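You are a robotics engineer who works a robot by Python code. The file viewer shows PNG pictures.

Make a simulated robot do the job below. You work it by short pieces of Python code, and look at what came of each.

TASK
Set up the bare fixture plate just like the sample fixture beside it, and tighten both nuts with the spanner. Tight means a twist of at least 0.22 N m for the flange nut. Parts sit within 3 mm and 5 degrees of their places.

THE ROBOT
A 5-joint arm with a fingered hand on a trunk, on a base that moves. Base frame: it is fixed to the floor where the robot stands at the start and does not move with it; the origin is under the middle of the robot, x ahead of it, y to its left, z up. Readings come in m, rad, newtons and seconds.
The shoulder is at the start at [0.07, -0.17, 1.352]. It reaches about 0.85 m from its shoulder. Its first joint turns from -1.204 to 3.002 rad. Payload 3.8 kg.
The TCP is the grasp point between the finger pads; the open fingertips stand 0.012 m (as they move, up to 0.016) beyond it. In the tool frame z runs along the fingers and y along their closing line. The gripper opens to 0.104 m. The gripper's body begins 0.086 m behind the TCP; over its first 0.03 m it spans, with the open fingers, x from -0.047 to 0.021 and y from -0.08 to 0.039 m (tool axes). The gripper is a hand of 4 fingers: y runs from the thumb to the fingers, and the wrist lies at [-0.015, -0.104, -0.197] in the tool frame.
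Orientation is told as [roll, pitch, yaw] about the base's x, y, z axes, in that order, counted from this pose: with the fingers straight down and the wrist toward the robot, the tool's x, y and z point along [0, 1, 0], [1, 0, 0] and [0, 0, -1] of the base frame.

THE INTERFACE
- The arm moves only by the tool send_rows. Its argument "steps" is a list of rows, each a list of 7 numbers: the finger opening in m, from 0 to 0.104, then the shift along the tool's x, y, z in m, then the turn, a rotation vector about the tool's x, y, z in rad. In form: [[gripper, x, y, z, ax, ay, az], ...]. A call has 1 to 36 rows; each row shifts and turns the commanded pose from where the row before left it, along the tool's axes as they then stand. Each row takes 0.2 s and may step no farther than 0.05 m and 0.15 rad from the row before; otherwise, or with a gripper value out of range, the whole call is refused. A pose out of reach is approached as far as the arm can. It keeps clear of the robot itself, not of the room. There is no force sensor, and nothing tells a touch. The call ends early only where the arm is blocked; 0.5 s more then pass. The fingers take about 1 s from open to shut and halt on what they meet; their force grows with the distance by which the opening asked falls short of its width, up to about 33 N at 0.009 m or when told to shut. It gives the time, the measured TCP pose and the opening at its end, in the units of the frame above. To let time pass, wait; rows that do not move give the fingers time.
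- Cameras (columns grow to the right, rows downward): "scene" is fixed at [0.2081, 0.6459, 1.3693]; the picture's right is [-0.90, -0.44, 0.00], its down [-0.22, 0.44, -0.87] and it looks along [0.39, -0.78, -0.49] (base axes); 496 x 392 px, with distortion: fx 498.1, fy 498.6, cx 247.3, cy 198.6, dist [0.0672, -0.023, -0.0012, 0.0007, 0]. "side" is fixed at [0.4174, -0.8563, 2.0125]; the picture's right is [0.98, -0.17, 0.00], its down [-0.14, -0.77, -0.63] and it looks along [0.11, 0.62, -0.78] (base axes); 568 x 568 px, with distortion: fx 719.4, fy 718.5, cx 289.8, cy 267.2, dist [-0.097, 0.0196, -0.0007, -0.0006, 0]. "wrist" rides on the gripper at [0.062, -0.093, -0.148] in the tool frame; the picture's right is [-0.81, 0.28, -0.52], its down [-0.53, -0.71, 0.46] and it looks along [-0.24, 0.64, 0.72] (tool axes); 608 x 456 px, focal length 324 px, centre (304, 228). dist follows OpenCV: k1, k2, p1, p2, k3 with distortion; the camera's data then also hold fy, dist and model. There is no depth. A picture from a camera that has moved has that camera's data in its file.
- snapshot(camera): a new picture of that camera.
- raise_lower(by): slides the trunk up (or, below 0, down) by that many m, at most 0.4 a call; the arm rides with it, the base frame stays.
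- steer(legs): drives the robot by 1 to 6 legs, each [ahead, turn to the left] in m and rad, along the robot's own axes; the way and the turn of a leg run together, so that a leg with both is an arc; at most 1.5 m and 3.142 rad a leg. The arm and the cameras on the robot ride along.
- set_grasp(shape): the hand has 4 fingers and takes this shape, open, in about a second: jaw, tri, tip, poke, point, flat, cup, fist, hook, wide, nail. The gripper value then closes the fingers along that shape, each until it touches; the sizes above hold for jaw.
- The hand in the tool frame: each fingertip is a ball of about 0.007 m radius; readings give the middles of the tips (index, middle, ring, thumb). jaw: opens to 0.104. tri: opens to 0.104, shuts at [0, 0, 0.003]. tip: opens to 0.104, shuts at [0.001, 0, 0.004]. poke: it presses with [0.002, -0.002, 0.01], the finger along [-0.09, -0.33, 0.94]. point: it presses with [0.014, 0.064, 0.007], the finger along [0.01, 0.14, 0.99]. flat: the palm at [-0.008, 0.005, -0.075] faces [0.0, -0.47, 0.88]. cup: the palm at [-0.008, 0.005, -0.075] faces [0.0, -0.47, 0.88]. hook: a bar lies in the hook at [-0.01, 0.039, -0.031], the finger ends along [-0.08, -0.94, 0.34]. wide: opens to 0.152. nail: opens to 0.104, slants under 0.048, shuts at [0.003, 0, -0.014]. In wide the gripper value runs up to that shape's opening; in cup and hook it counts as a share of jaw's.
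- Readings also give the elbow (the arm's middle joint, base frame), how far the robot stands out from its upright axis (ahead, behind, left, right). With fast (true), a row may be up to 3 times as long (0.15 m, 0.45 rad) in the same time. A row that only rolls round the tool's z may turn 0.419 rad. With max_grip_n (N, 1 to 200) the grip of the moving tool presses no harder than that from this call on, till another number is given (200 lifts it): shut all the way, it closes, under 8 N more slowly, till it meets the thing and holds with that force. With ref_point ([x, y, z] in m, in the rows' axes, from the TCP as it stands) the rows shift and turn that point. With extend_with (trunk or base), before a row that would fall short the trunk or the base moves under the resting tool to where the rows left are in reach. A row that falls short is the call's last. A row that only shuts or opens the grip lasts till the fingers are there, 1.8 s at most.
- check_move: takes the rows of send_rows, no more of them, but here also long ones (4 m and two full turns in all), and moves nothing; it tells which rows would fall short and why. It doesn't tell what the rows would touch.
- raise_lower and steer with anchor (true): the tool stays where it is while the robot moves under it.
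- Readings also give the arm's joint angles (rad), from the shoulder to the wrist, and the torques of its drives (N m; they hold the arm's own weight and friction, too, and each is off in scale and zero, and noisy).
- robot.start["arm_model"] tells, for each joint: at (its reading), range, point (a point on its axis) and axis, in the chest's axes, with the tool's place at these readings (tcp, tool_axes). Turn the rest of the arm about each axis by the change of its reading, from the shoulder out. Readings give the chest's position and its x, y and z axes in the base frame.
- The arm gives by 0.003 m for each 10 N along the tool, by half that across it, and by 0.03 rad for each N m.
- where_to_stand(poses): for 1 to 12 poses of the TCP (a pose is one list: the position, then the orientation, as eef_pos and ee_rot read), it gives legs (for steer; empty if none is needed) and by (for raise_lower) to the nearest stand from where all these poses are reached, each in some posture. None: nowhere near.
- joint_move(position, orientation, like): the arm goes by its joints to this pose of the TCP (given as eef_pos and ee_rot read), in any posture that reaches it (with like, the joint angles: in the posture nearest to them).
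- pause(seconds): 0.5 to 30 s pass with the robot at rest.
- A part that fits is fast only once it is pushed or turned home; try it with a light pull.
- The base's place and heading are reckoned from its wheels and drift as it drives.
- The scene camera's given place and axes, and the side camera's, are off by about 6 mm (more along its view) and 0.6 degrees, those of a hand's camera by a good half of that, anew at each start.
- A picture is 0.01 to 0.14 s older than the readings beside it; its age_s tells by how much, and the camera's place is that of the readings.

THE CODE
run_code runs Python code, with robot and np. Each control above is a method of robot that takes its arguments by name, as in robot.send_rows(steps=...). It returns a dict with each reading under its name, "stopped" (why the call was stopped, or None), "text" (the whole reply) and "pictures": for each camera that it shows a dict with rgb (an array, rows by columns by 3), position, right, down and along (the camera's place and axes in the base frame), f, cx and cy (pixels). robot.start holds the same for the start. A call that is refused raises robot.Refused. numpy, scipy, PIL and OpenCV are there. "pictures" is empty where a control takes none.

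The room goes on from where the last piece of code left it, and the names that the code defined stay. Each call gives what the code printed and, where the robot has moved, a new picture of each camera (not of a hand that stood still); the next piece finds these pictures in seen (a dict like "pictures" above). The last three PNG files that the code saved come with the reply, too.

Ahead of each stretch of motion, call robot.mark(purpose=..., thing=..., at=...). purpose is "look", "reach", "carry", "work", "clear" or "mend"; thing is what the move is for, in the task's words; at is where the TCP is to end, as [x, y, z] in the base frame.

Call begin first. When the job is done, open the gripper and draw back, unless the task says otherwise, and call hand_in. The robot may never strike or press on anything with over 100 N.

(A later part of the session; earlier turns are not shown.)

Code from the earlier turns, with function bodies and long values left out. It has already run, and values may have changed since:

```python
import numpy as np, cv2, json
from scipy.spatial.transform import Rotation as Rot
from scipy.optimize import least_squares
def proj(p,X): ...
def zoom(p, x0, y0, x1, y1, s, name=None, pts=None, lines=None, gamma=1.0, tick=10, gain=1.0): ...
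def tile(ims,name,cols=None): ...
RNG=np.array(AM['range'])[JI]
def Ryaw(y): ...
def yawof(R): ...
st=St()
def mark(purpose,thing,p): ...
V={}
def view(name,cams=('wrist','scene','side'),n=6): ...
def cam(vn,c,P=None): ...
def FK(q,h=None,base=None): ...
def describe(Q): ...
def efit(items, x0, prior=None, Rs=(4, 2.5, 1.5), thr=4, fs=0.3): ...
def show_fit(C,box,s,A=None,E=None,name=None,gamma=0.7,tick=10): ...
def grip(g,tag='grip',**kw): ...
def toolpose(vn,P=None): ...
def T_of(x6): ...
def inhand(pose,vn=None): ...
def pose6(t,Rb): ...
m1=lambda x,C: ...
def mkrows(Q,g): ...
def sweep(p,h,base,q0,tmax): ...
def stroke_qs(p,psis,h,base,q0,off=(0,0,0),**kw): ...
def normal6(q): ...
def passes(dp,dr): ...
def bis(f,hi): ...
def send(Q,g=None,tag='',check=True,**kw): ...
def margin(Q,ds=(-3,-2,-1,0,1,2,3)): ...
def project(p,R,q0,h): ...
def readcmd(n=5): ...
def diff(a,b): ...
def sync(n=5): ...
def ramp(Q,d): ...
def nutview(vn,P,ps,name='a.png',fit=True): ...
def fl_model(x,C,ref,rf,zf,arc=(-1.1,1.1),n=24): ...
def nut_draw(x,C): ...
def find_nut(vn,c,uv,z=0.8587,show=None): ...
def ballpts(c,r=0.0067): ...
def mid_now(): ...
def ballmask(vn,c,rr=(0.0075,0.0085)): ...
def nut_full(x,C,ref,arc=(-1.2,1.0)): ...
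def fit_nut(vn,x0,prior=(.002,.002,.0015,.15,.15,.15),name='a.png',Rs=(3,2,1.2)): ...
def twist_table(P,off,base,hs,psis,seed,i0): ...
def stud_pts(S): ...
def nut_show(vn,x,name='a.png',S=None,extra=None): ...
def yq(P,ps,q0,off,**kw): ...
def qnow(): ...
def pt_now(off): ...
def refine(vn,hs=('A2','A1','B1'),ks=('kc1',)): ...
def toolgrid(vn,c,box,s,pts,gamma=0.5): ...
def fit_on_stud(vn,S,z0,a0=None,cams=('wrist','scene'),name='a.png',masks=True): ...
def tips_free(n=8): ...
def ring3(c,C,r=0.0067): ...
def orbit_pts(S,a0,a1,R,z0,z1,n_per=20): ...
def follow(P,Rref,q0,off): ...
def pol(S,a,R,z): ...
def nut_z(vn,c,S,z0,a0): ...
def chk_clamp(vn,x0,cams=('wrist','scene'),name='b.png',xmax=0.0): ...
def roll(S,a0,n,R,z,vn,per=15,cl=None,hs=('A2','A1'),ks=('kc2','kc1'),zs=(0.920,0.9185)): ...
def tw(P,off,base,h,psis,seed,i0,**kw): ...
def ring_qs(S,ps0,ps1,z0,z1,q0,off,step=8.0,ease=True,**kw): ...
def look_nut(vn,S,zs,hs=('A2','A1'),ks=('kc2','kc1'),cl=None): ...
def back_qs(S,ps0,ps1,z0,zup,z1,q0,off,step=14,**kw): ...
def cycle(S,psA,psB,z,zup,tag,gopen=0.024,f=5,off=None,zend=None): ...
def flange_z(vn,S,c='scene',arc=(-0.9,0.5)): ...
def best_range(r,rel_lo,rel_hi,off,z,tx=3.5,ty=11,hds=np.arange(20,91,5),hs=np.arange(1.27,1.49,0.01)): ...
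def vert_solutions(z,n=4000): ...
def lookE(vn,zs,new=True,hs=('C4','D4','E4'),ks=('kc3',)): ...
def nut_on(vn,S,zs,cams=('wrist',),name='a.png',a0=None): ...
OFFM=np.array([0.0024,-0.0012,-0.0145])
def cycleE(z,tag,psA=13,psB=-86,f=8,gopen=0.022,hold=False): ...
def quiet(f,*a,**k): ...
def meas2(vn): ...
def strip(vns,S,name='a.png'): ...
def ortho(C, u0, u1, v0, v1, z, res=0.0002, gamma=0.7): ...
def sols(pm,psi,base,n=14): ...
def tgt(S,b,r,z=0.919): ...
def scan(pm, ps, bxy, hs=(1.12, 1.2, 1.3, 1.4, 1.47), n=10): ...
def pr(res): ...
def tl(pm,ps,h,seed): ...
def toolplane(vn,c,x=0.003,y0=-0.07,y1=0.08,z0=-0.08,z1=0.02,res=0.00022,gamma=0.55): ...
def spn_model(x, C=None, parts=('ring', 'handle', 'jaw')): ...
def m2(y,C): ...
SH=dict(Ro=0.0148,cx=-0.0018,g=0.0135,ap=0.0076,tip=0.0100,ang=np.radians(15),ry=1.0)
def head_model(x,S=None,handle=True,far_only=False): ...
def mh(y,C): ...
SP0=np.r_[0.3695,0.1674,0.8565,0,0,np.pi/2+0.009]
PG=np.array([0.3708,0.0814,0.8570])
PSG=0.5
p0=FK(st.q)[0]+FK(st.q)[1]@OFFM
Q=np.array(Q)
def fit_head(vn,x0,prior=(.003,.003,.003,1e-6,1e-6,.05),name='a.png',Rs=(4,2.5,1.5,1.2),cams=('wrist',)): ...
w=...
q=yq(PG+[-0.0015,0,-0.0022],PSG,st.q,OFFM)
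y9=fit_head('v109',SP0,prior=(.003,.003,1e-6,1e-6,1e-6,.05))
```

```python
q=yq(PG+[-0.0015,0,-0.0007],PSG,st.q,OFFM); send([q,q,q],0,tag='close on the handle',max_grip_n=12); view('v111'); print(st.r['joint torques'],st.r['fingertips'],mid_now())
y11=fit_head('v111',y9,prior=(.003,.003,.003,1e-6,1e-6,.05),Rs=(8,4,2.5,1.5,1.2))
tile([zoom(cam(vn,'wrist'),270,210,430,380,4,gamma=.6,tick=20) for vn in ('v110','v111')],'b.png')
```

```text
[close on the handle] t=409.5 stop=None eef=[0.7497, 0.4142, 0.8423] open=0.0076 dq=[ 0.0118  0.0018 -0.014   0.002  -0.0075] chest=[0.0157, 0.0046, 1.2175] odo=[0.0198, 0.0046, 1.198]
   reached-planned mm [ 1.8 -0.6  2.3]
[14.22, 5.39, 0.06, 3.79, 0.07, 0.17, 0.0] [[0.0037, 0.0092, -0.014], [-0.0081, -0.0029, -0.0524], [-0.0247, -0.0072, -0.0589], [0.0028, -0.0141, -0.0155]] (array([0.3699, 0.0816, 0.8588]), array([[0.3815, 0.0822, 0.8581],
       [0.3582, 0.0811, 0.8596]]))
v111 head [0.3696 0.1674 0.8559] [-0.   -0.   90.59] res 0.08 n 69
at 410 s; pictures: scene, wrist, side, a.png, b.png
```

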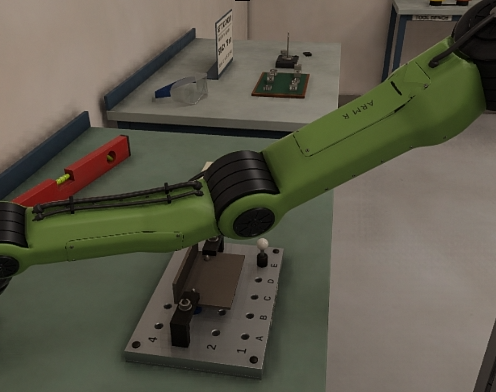

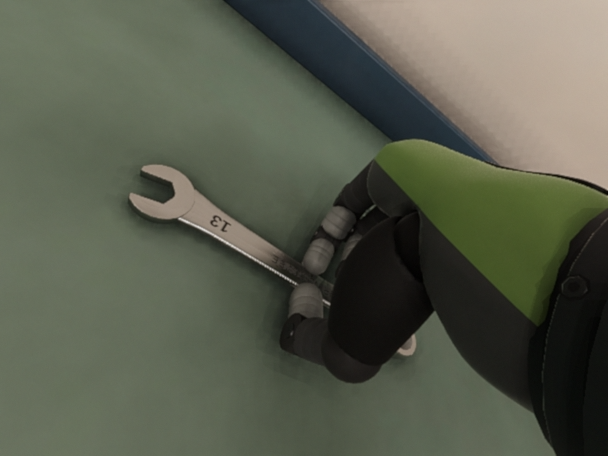

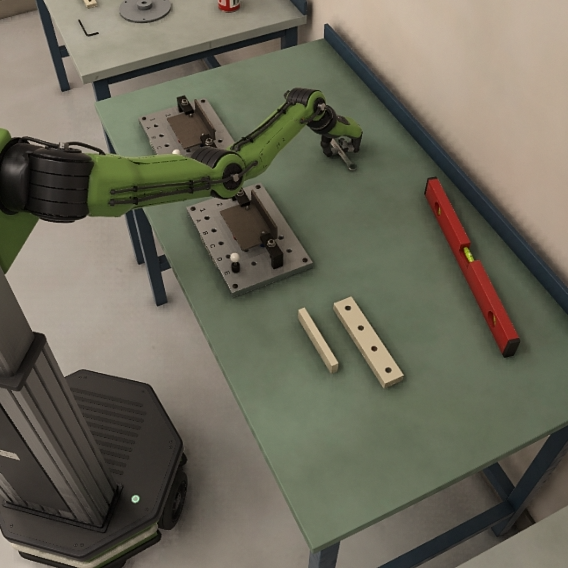

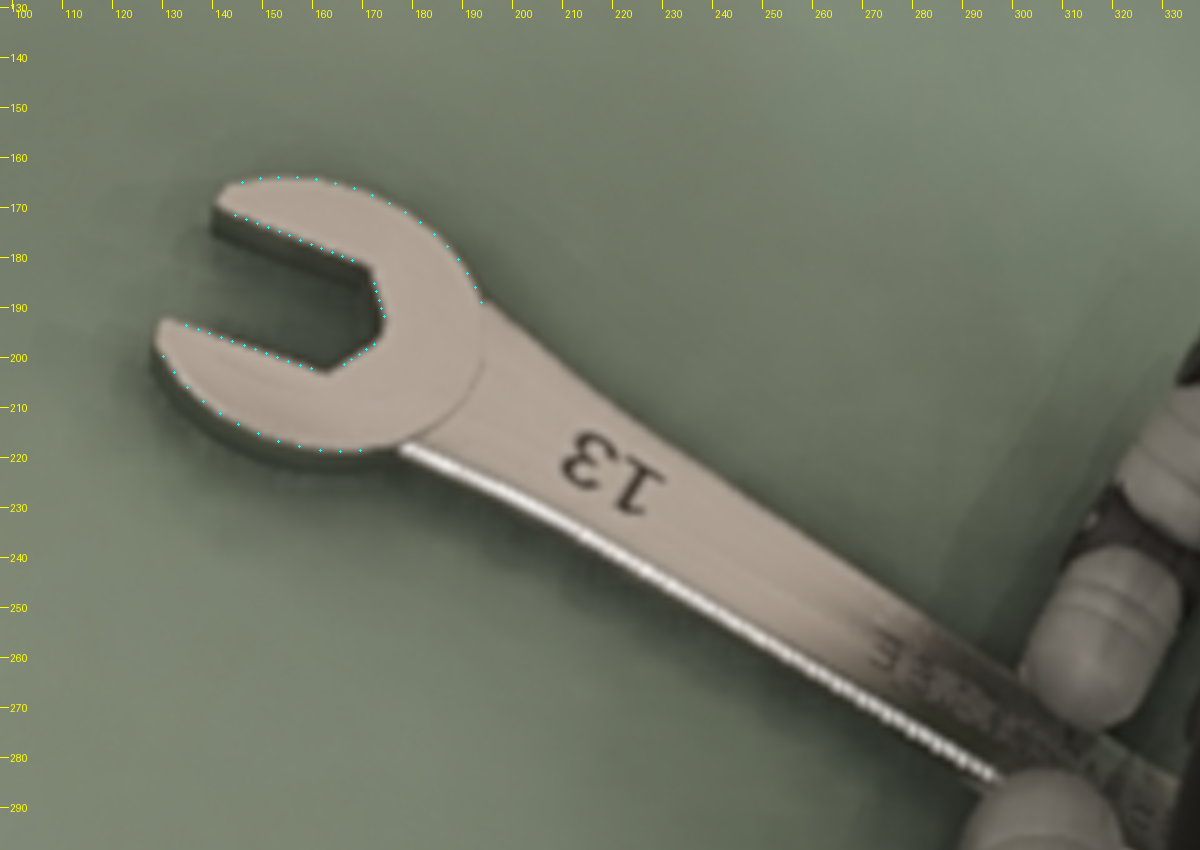

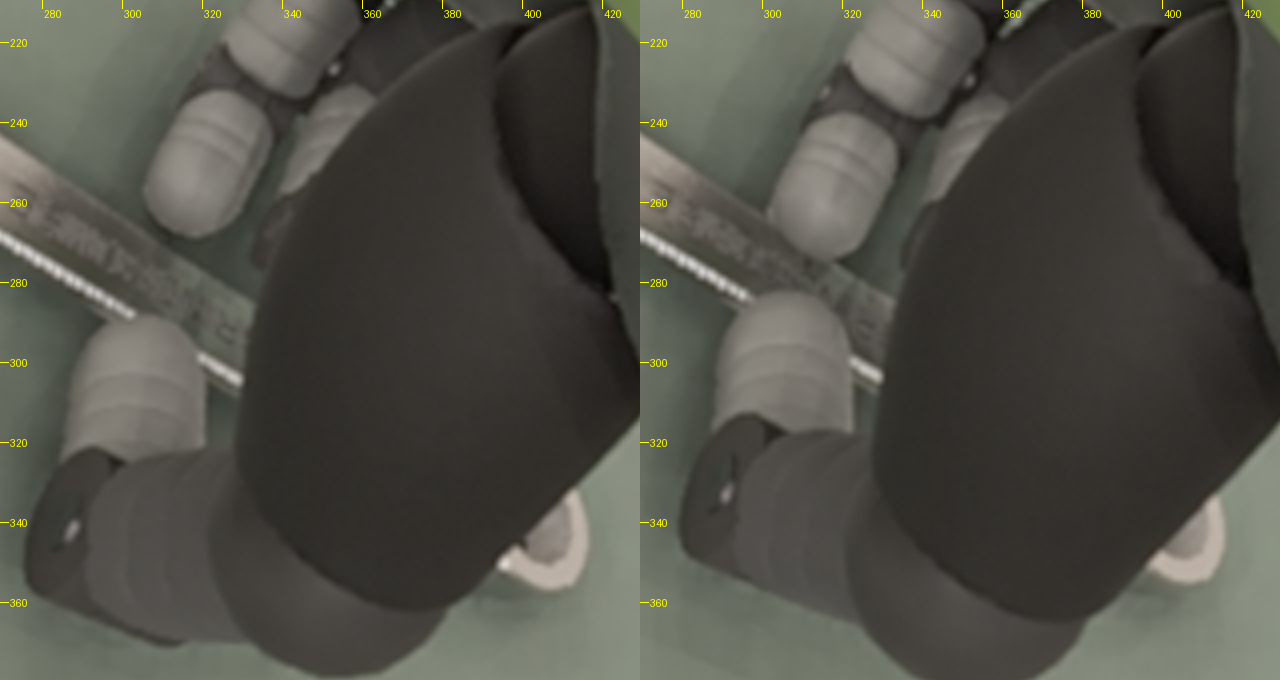

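```python
mark('carry','spanner',PG+[0,0,0.0])
Q=[];q=st.q
for dz in (0.003,0.007,0.011,0.014):
    q=yq(PG+[-0.001,0,dz],PSG,q,OFFM); Q.append(q)
send(Q,0,tag='lift the spanner'); view('v112'); print(st.r['joint torques'],st.r['fingertips'],mid_now())
ih=inhand(y11,'v111'); print(ih)
p,R=toolpose('v112'); y12=fit_head('v112',pose6(p+R@ih[0],R@ih[1]),prior=(.003,.003,.003,.02,.02,.05),Rs=(8,4,2.5,1.5,1.2)); print(inhand(y12,'v112'))
tile([zoom(cam(vn,'wrist'),270,210,430,380,4,gamma=.6,tick=20) for vn in ('v111','v112')],'b.png')
```

```text
[lift the spanner] t=410.9 stop=None eef=[0.7492, 0.4153, 0.8571] open=0.0048 dq=[ 0.0059  0.0004 -0.0045 -0.002  -0.002 ] chest=[0.0162, 0.0051, 1.2174] odo=[0.0198, 0.0046, 1.198]
   reached-planned mm [0.6 0.2 1.6]
[15.77, 7.01, 0.09, 5.52, 0.08, 0.58, 0.12] [[0.0038, 0.0071, -0.0144], [-0.0085, -0.0034, -0.0557], [-0.0253, -0.0046, -0.0644], [0.0024, -0.0136, -0.014]] (array([0.3684, 0.0822, 0.8723]), array([[0.3787, 0.083 , 0.8725],
       [0.3581, 0.0815, 0.8721]]))
(array([ 0.089 , -0.0019, -0.0127]), array([[ 0.9999, -0.0009, -0.0104],
       [-0.0009, -1.    ,  0.001 ],
       [-0.0104, -0.001 , -0.9999]]))
v112 head [0.3705 0.1633 0.8717] [-0.44 10.01 78.72] res 0.49 n 47
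(array([ 0.0841, -0.0005, -0.0149]), array([[ 0.9795,  0.2012, -0.0086],
       [ 0.1995, -0.9638,  0.1771],
       [ 0.0273, -0.1752, -0.9842]]))
at 411 s; pictures: scene, wrist, side, a.png, b.png
```

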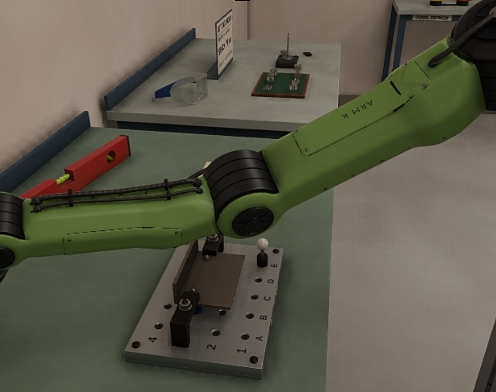

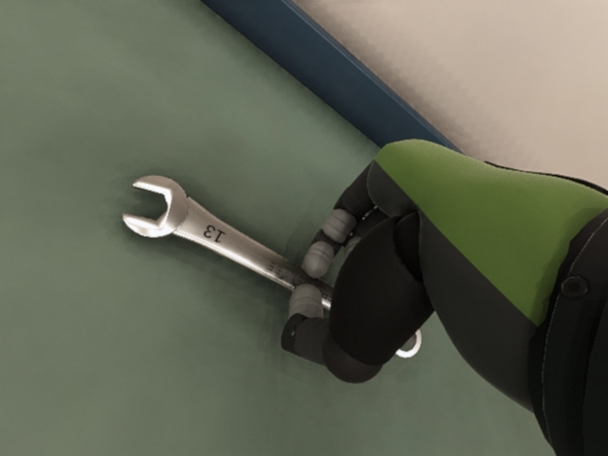

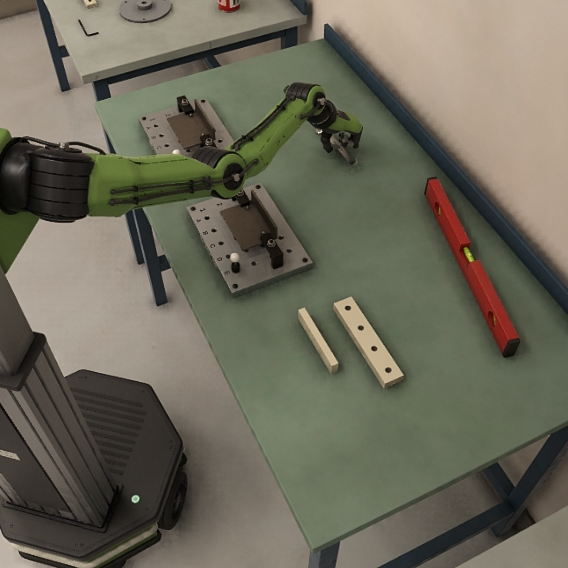

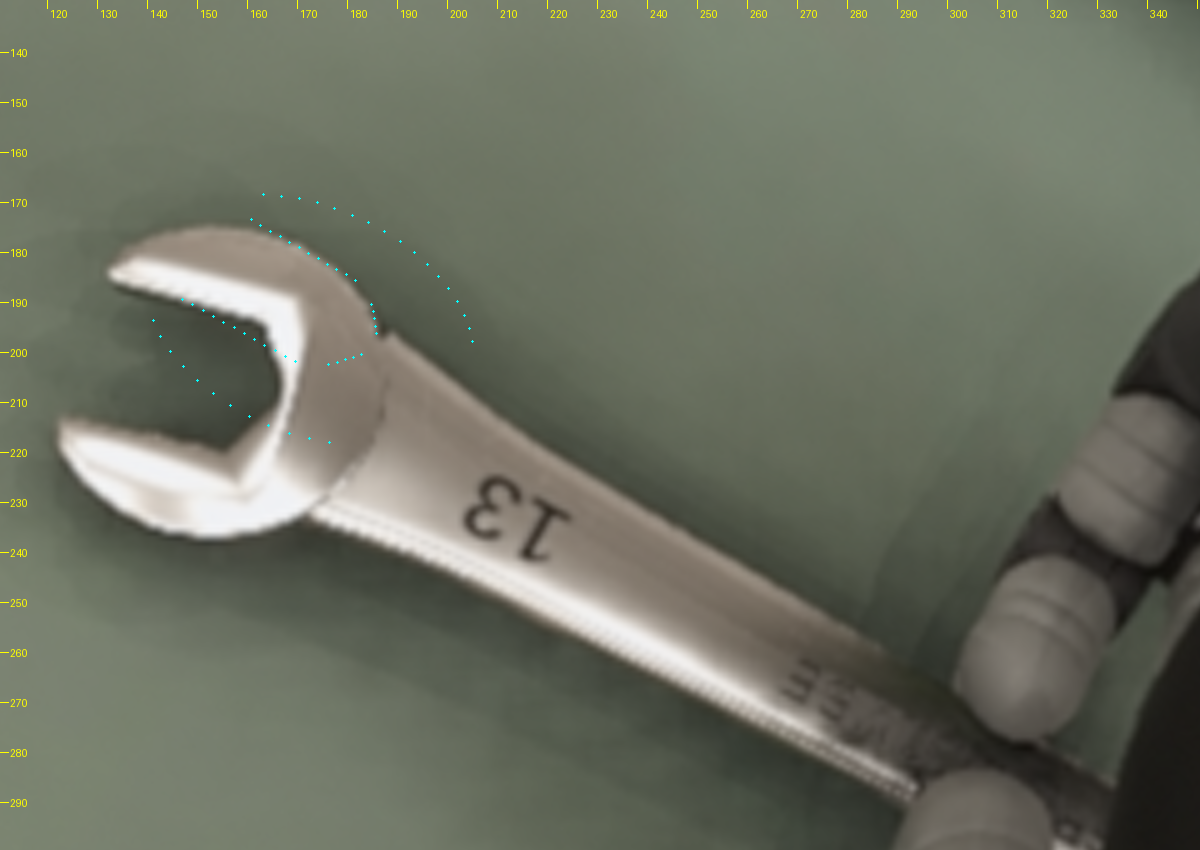

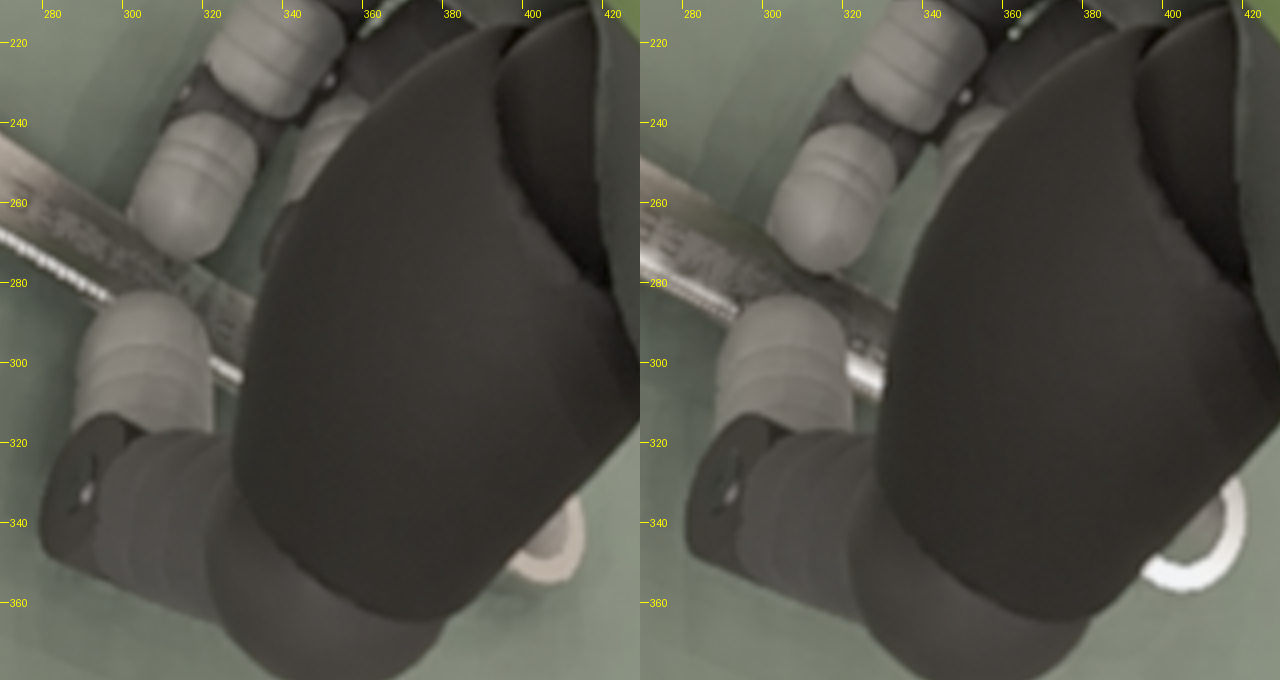

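```python
C=cam('v112','wrist')
# hand-picked corners: far tip, far shoulder, apex, near shoulder, near tip (top face)
S=SH; a=S['ang']; ex=np.array([np.cos(a),np.sin(a),0]); ey=np.array([-np.sin(a),np.cos(a),0]); g=S['g']/2; sh=-S['ap']+g*np.tan(np.radians(30))
KP=np.array([ex*0.0102-ey*g,ex*sh-ey*g,-S['ap']*ex,ex*sh+ey*g,ex*0.0102+ey*g])
t,R=T_of(y11); print(proj(cam('v111','wrist'),t+KP@R.T).round(1))
zoom(C,115,165,200,245,14,'a.png',gamma=1.3,tick=10)
tile([zoom(cam(vn,'side'),305,105,375,185,9,gamma=.7,tick=10) for vn in ('v111','v112')],'b.png')
```

```text
[[140.4 169.9]
 [171.2 181.7]
 [175.5 195.4]
 [163.1 203.5]
 [130.3 191.9]]
at 411 s; pictures: a.png, b.png
```

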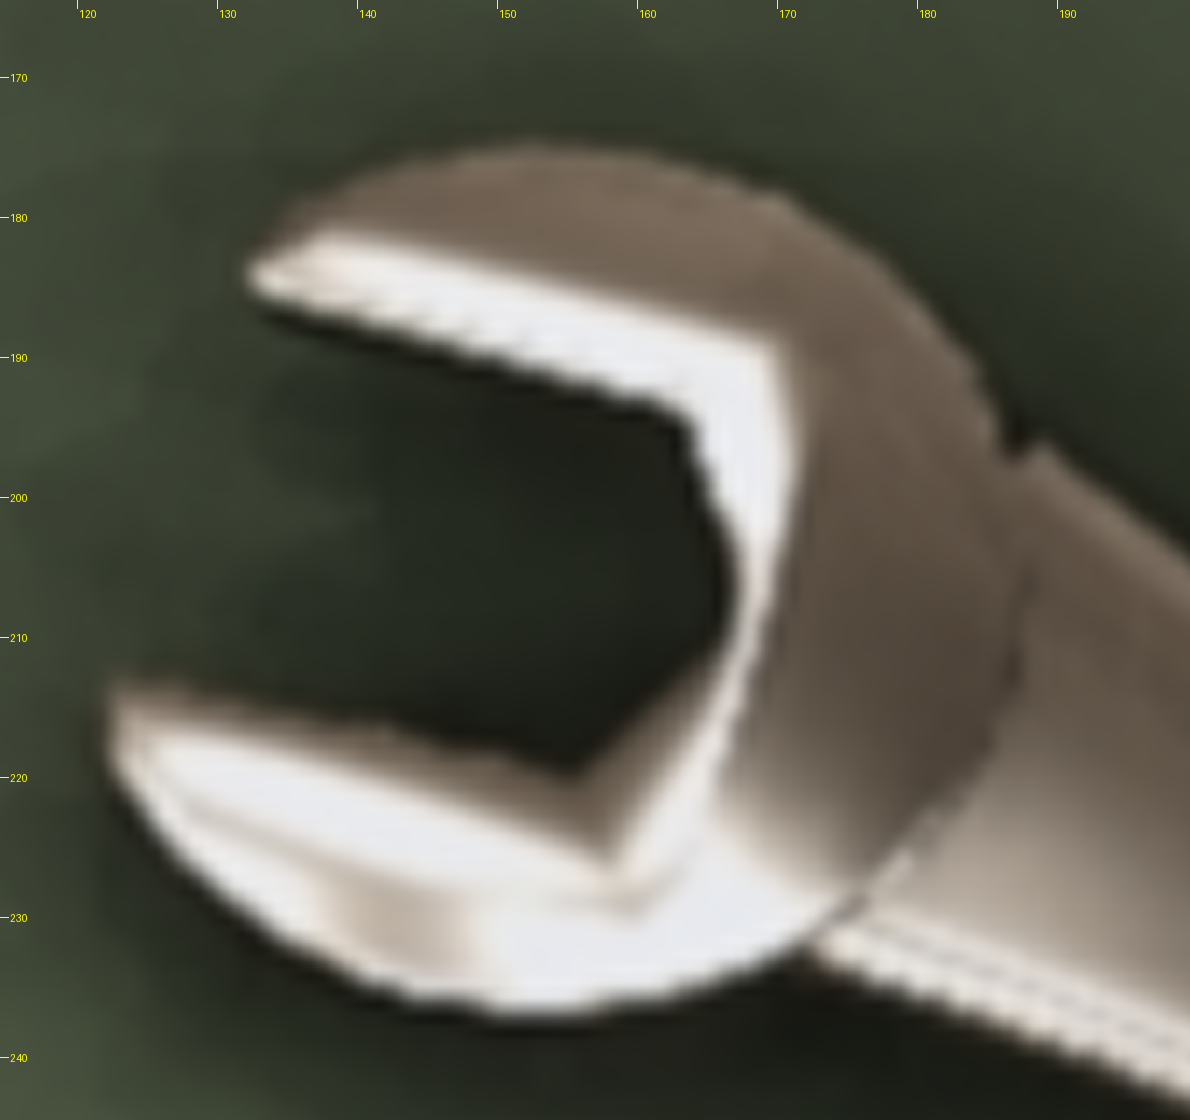

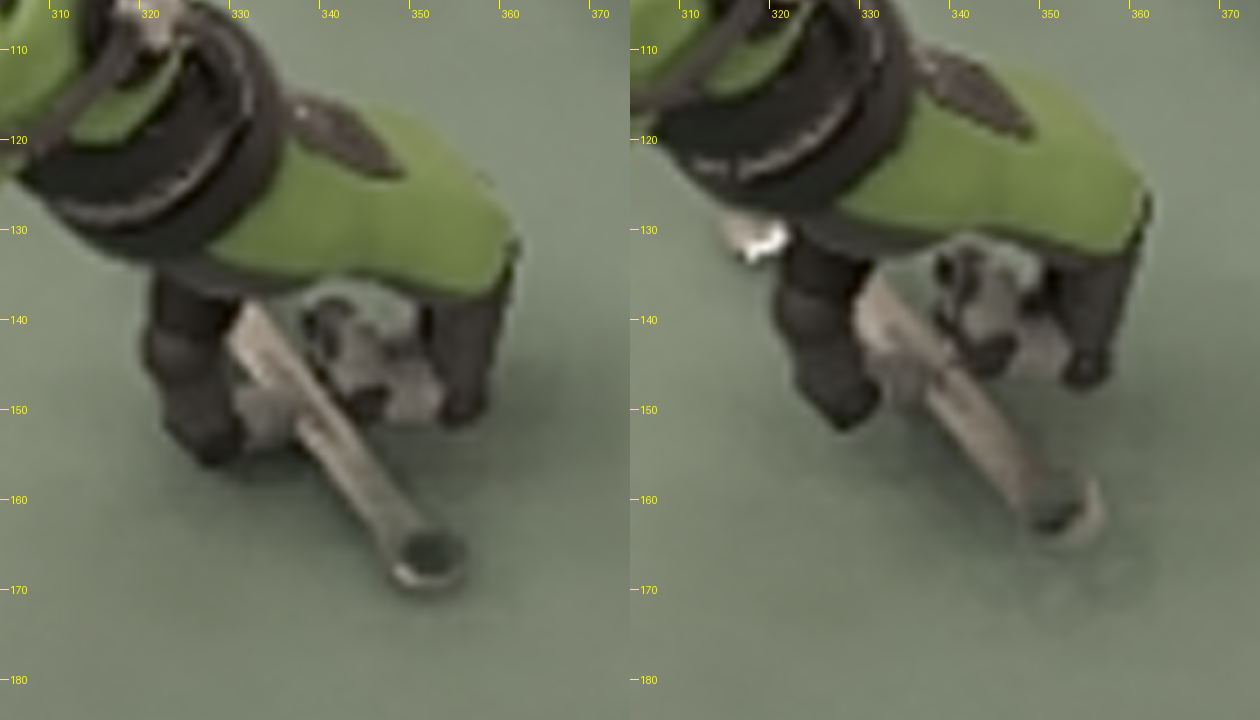

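```python
uv=np.array([[132.5,185.3],[163.5,194.5],[167.5,208.8],[155.3,220],[122.7,213.5]])
p,R=toolpose('v112'); x0=pose6(p+R@ih[0],R@ih[1])
for r0 in (-0.6,-0.3,0.3):
    x1=x0.copy(); x1[4]+=r0
    so=least_squares(lambda x:np.r_[(proj(C,T_of(x)[0]+KP@T_of(x)[1].T)-uv).ravel(),(x[:3]-x0[:3])*50],x1)
    y=efit([(C,lambda x,C:head_model(x,handle=False),None)],so.x,[.003,.003,.003,.2,.2,.1],Rs=(2,1.5,1.2),thr=3); print(so.cost,y[:3],np.degrees(y[3:]),efit.res)
    if r0==-0.6: yb=y
show_fit(C,(115,165,200,245),10,head_model(yb,handle=False)[0],name='a.png',gamma=1.0); print(inhand(yb,'v112'))
```

```text
0.9781212440418161 [0.3647 0.1674 0.8618] [ -3.1103 -26.6152  93.1265] 0.14198750356057027
0.9781212440221111 [0.3647 0.1674 0.8618] [ -3.1103 -26.6152  93.1265] 0.14198859031754807
0.9781212440262281 [0.3647 0.1674 0.8618] [ -3.1103 -26.6152  93.1265] 0.1419888671903313
(array([ 0.0884, -0.0064, -0.005 ]), array([[ 0.9977, -0.0531,  0.0423],
       [-0.0288, -0.8953, -0.4444],
       [ 0.0615,  0.4422, -0.8948]]))
at 411 s; pictures: a.png
```

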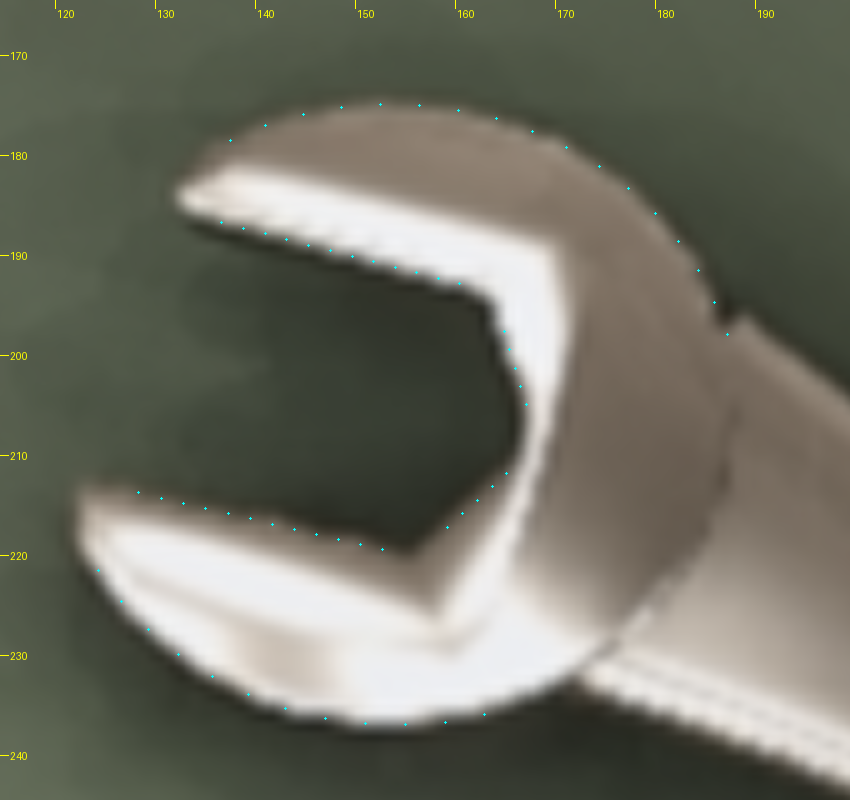

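```python
def yqt(P,ps,q0,tx=0.,ty=0.,off=OFFM,w=(1,0.3,3),h=None):
    # place exact; orientation near yaw ps with tilts (deg) about tool x and y; w: weights on tilt x, tilt y, yaw
    Rt=Ryaw(np.radians(ps))@Rot.from_rotvec(np.radians([tx,ty,0])).as_matrix()
    def f(q): p1,R1=FK(q,h); return np.r_[(p1+R1@off-P)*1000,np.array(w)*Rot.from_matrix(Rt.T@R1).as_rotvec()*10]
    return least_squares(f,np.clip(q0,RNG[:,0]+.011,RNG[:,1]-.011),bounds=(RNG[:,0]+.01,RNG[:,1]-.01),xtol=1e-10,ftol=1e-10).x
def ori(q,h=None):
    p,R=FK(q,h); ps=yawof(R); return 'yaw %.1f tilt'%np.degrees(ps),np.degrees(Rot.from_matrix(Ryaw(ps).T@R).as_rotvec()[:2]).round(1),'thumb-index dz %.1f'%((R@[0,-0.02,0])[2]*1000)
print(ori(V['v111']['qr']),ori(V['v109']['qr']))
for tx in (-3.5,3.5):
    for h in (1.18,st.h,1.24):
        print(tx,h,ori(yqt(PG,1.5,st.q,tx,h=h),h))
```

```text
('yaw 0.5 tilt', array([-0.1, -0.6]), 'thumb-index dz -0.0') ('yaw 0.6 tilt', array([-0.2, -0.5]), 'thumb-index dz -0.1')
-3.5 1.18 ('yaw 1.5 tilt', array([-3.5, -1. ]), 'thumb-index dz -1.2')
-3.5 1.2174 ('yaw 1.5 tilt', array([-3.5,  0. ]), 'thumb-index dz -1.2')
-3.5 1.24 ('yaw 1.5 tilt', array([-3.5,  0.9]), 'thumb-index dz -1.2')
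3.5 1.18 ('yaw 1.5 tilt', array([ 3.5, -2.7]), 'thumb-index dz 1.2')
3.5 1.2174 ('yaw 1.5 tilt', array([ 3.5, -1.7]), 'thumb-index dz 1.2')
3.5 1.24 ('yaw 1.5 tilt', array([ 3.5, -0.6]), 'thumb-index dz 1.2')
at 411 s; pictures: none, as the robot has not moved
```

```python
mark('mend','spanner',PG-[0,0,0.0145])
Q=[];q=st.q
for dz,tx in ((0.010,-1),(0.006,-2.2),(0.004,-3),(0.0035,-3.5),(0.0035,-3.5)):
    q=yqt(PG+[-0.0015,0,dz],1.0,q,tx); Q.append(q)
margin(Q); send(Q,[0,0,0,0.027,0.027],tag='set the spanner flat',max_grip_n=10); view('v113'); print(st.r['joint torques'],st.r['fingertips'],mid_now(),ori(qnow()))
y13=fit_head('v113',np.r_[0.366,0.1674,0.8565,0,0,np.radians(92)],prior=(.005,.003,1e-6,1e-6,1e-6,.1),Rs=(8,4,2.5,1.5,1.2))
```

```text
margin  -3:ok -2:ok -1:ok 0:ok 1:ok 2:ok 3:ok
[set the spanner flat] t=412.4 stop=None eef=[0.7495, 0.4145, 0.8471] open=0.0243 dq=[ 0.0047  0.0015 -0.0034 -0.0034 -0.003 ] chest=[0.016, 0.005, 1.2174] odo=[0.0198, 0.0046, 1.198]
   reached-planned mm [ 0.7 -0.9  1.4]
[14.94, 7.02, 0.02, 5.5, 0.11, 0.62, 0.07] [[0.0038, 0.0173, -0.0141], [-0.0075, -0.0032, -0.0547], [-0.0253, -0.0046, -0.0644], [0.0018, -0.0218, -0.015]] (array([0.369 , 0.0809, 0.8619]), array([[0.3885, 0.0823, 0.8626],
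       [0.3495, 0.0796, 0.8612]])) ('yaw 0.9 tilt', array([-3.4,  0.1]), 'thumb-index dz -1.2')
v113 head [0.3611 0.1669 0.8565] [-0.   -0.   94.93] res 0.08 n 69
at 412 s; pictures: scene, wrist, side, a.png
```

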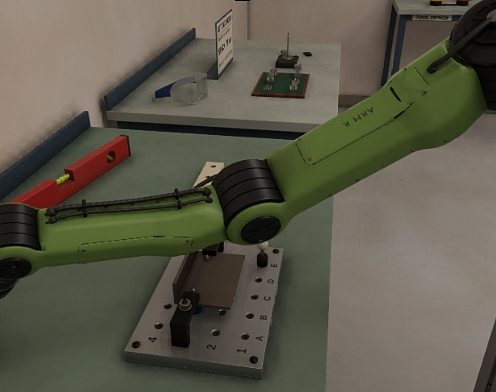

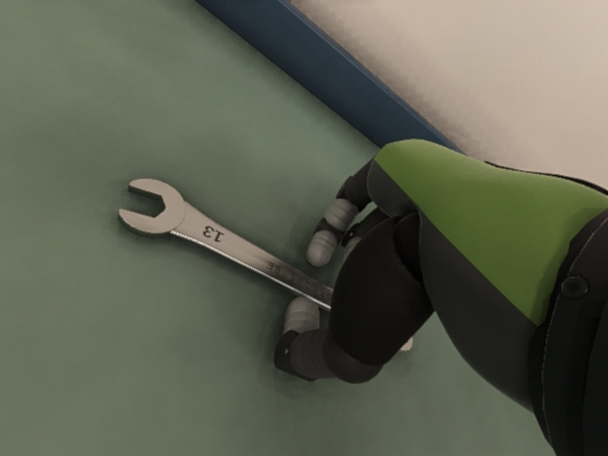

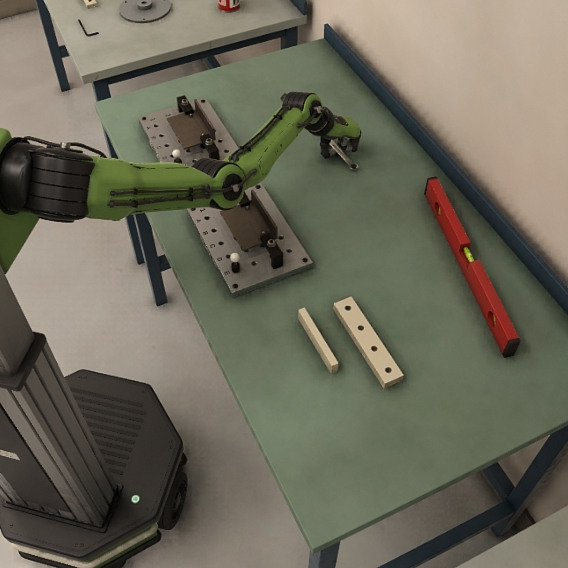

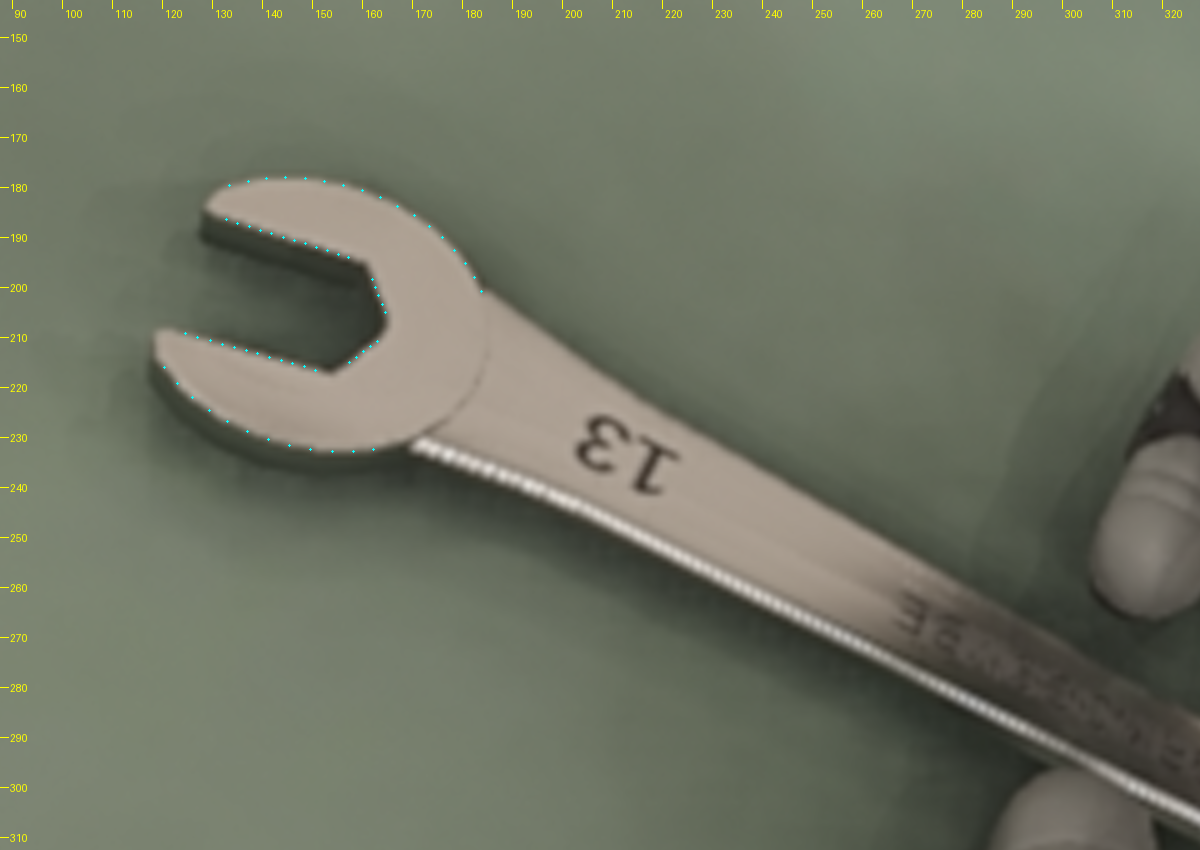

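```python
PG=np.array([0.3682,0.0825,0.8570])
Q=[];q=st.q
for dz in (0.001,-0.001,-0.002):
    q=yqt(PG+[0,0,dz],2.5,q,-3.5); Q.append(q)
send(Q,0.027,tag='nails on the bench'); view('v114'); print(st.r['joint torques'],st.r['fingertips'],mid_now(),ori(qnow()))
y14=fit_head('v114',y13,prior=(.005,.003,1e-6,1e-6,1e-6,.1))
tile([zoom(cam(vn,'wrist'),275,215,365,335,7,gamma=.6,tick=20) for vn in ('v113','v114')],'b.png')
```

```text
[nails on the bench] t=413.1 stop=None eef=[0.7476, 0.4154, 0.8441] open=0.0271 dq=[ 0.0045  0.0013  0.0046 -0.0076 -0.0007] chest=[0.0155, 0.0046, 1.2175] odo=[0.0198, 0.0046, 1.198]
   reached-planned mm [0.9 0.6 3.9]
[12.81, 5.73, 0.06, 3.77, 0.08, 0.45, 0.08] [[0.0018, 0.0213, -0.0128], [-0.0082, -0.0044, -0.0466], [-0.0252, -0.0068, -0.0559], [0.002, -0.0213, -0.0148]] (array([0.3703, 0.0826, 0.8583]), array([[0.3916, 0.0834, 0.8587],
       [0.349 , 0.0818, 0.858 ]])) ('yaw 2.4 tilt', array([-3.6, -0.5]), 'thumb-index dz -1.3')
v114 head [0.3612 0.1675 0.8565] [-0.    0.   94.94] res 0.07 n 69
at 413 s; pictures: scene, wrist, side, a.png, b.png
```

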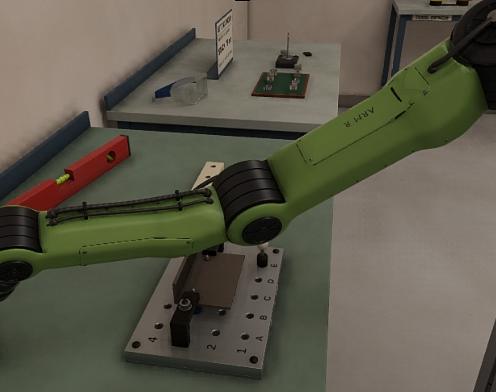

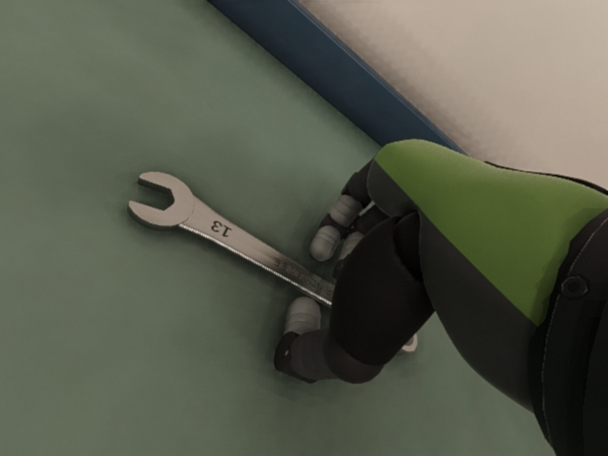

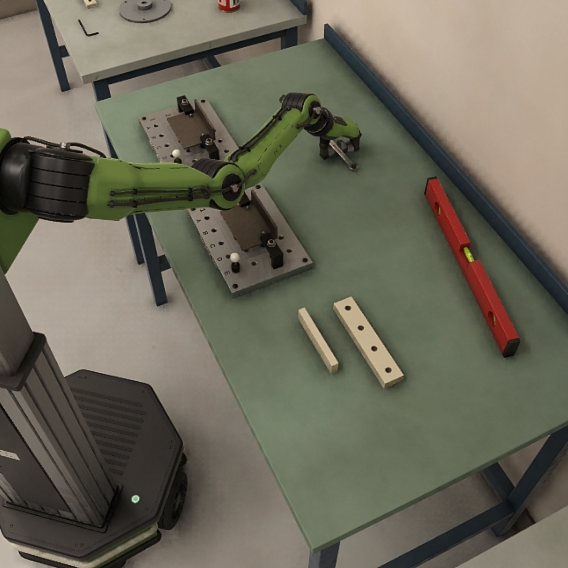

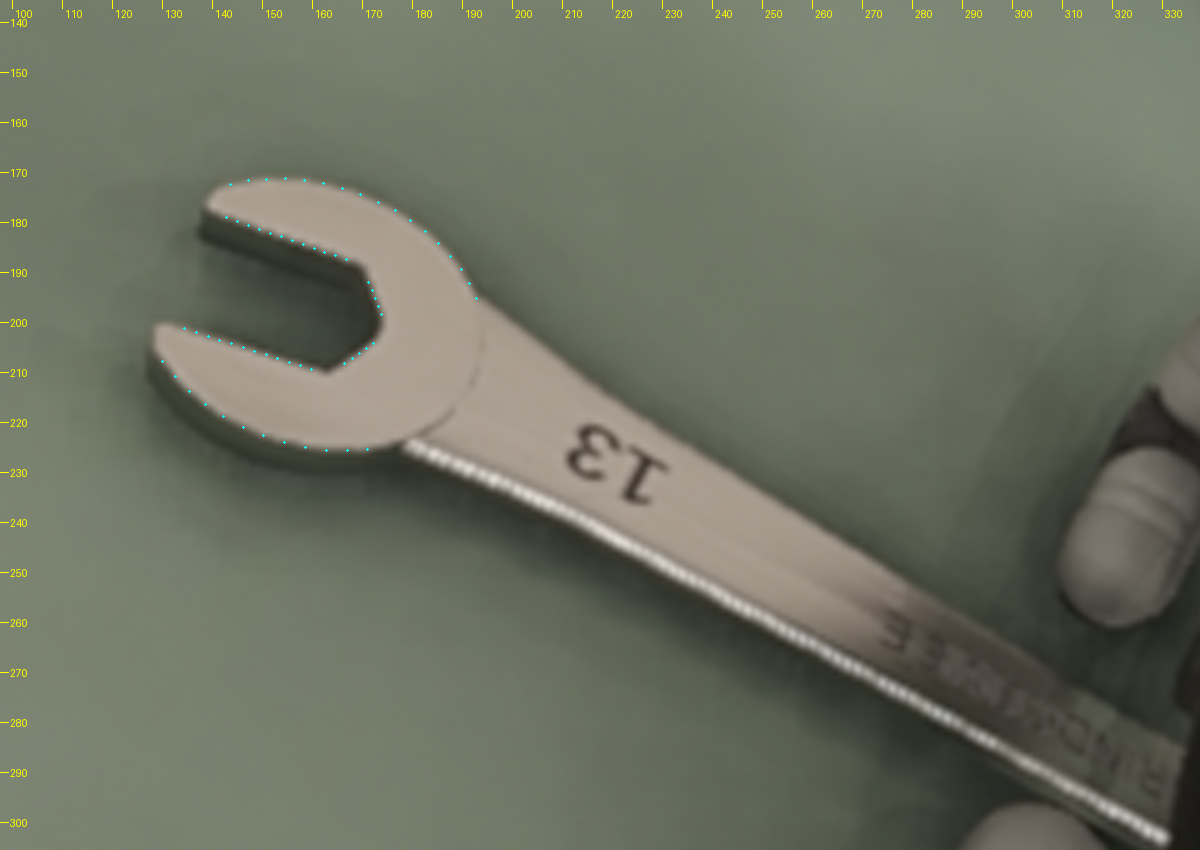

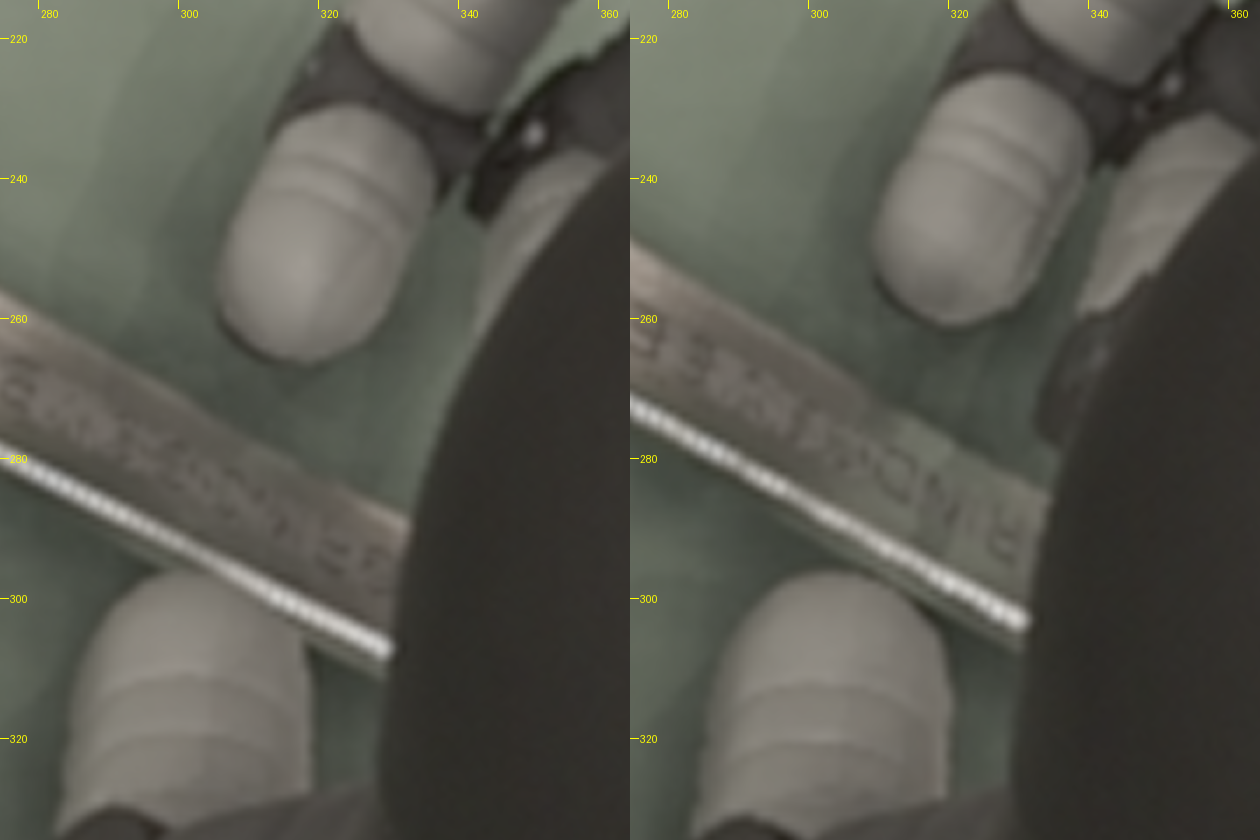

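```python
send([st.q]*4,0,tag='pinch the spanner',max_grip_n=12); view('v115'); print(st.r['joint torques'],st.r['fingertips'],mid_now(),ori(qnow()))
y15=fit_head('v115',y14,prior=(.005,.003,.003,.05,.05,.1),Rs=(8,4,2.5,1.5,1.2))
tile([zoom(cam(vn,'wrist'),270,210,430,380,4,gamma=.6,tick=20) for vn in ('v111','v115')],'b.png')
```

```text
[pinch the spanner] t=414.8 stop=None eef=[0.7484, 0.4149, 0.8426] open=0.0085 dq=[ 0.0035  0.0013  0.0046 -0.0076  0.0003] chest=[0.0154, 0.0046, 1.2175] odo=[0.0198, 0.0046, 1.198]
   reached-planned mm [0.6 0.3 3.3]
[13.41, 5.93, 0.21, 4.54, 0.08, 0.49, 0.1] [[0.0038, 0.0101, -0.0141], [-0.0087, -0.0039, -0.0519], [-0.0252, -0.0069, -0.0606], [0.0035, -0.0133, -0.0165]] (array([0.3683, 0.084 , 0.8591]), array([[0.3801, 0.0847, 0.8587],
       [0.3566, 0.0834, 0.8596]])) ('yaw 2.4 tilt', array([-3.5, -0.5]), 'thumb-index dz -1.2')
v115 head [0.362  0.1674 0.8559] [-0.73 -0.34 94.03] res 0.07 n 69
at 415 s; pictures: scene, wrist, side, a.png, b.png
```

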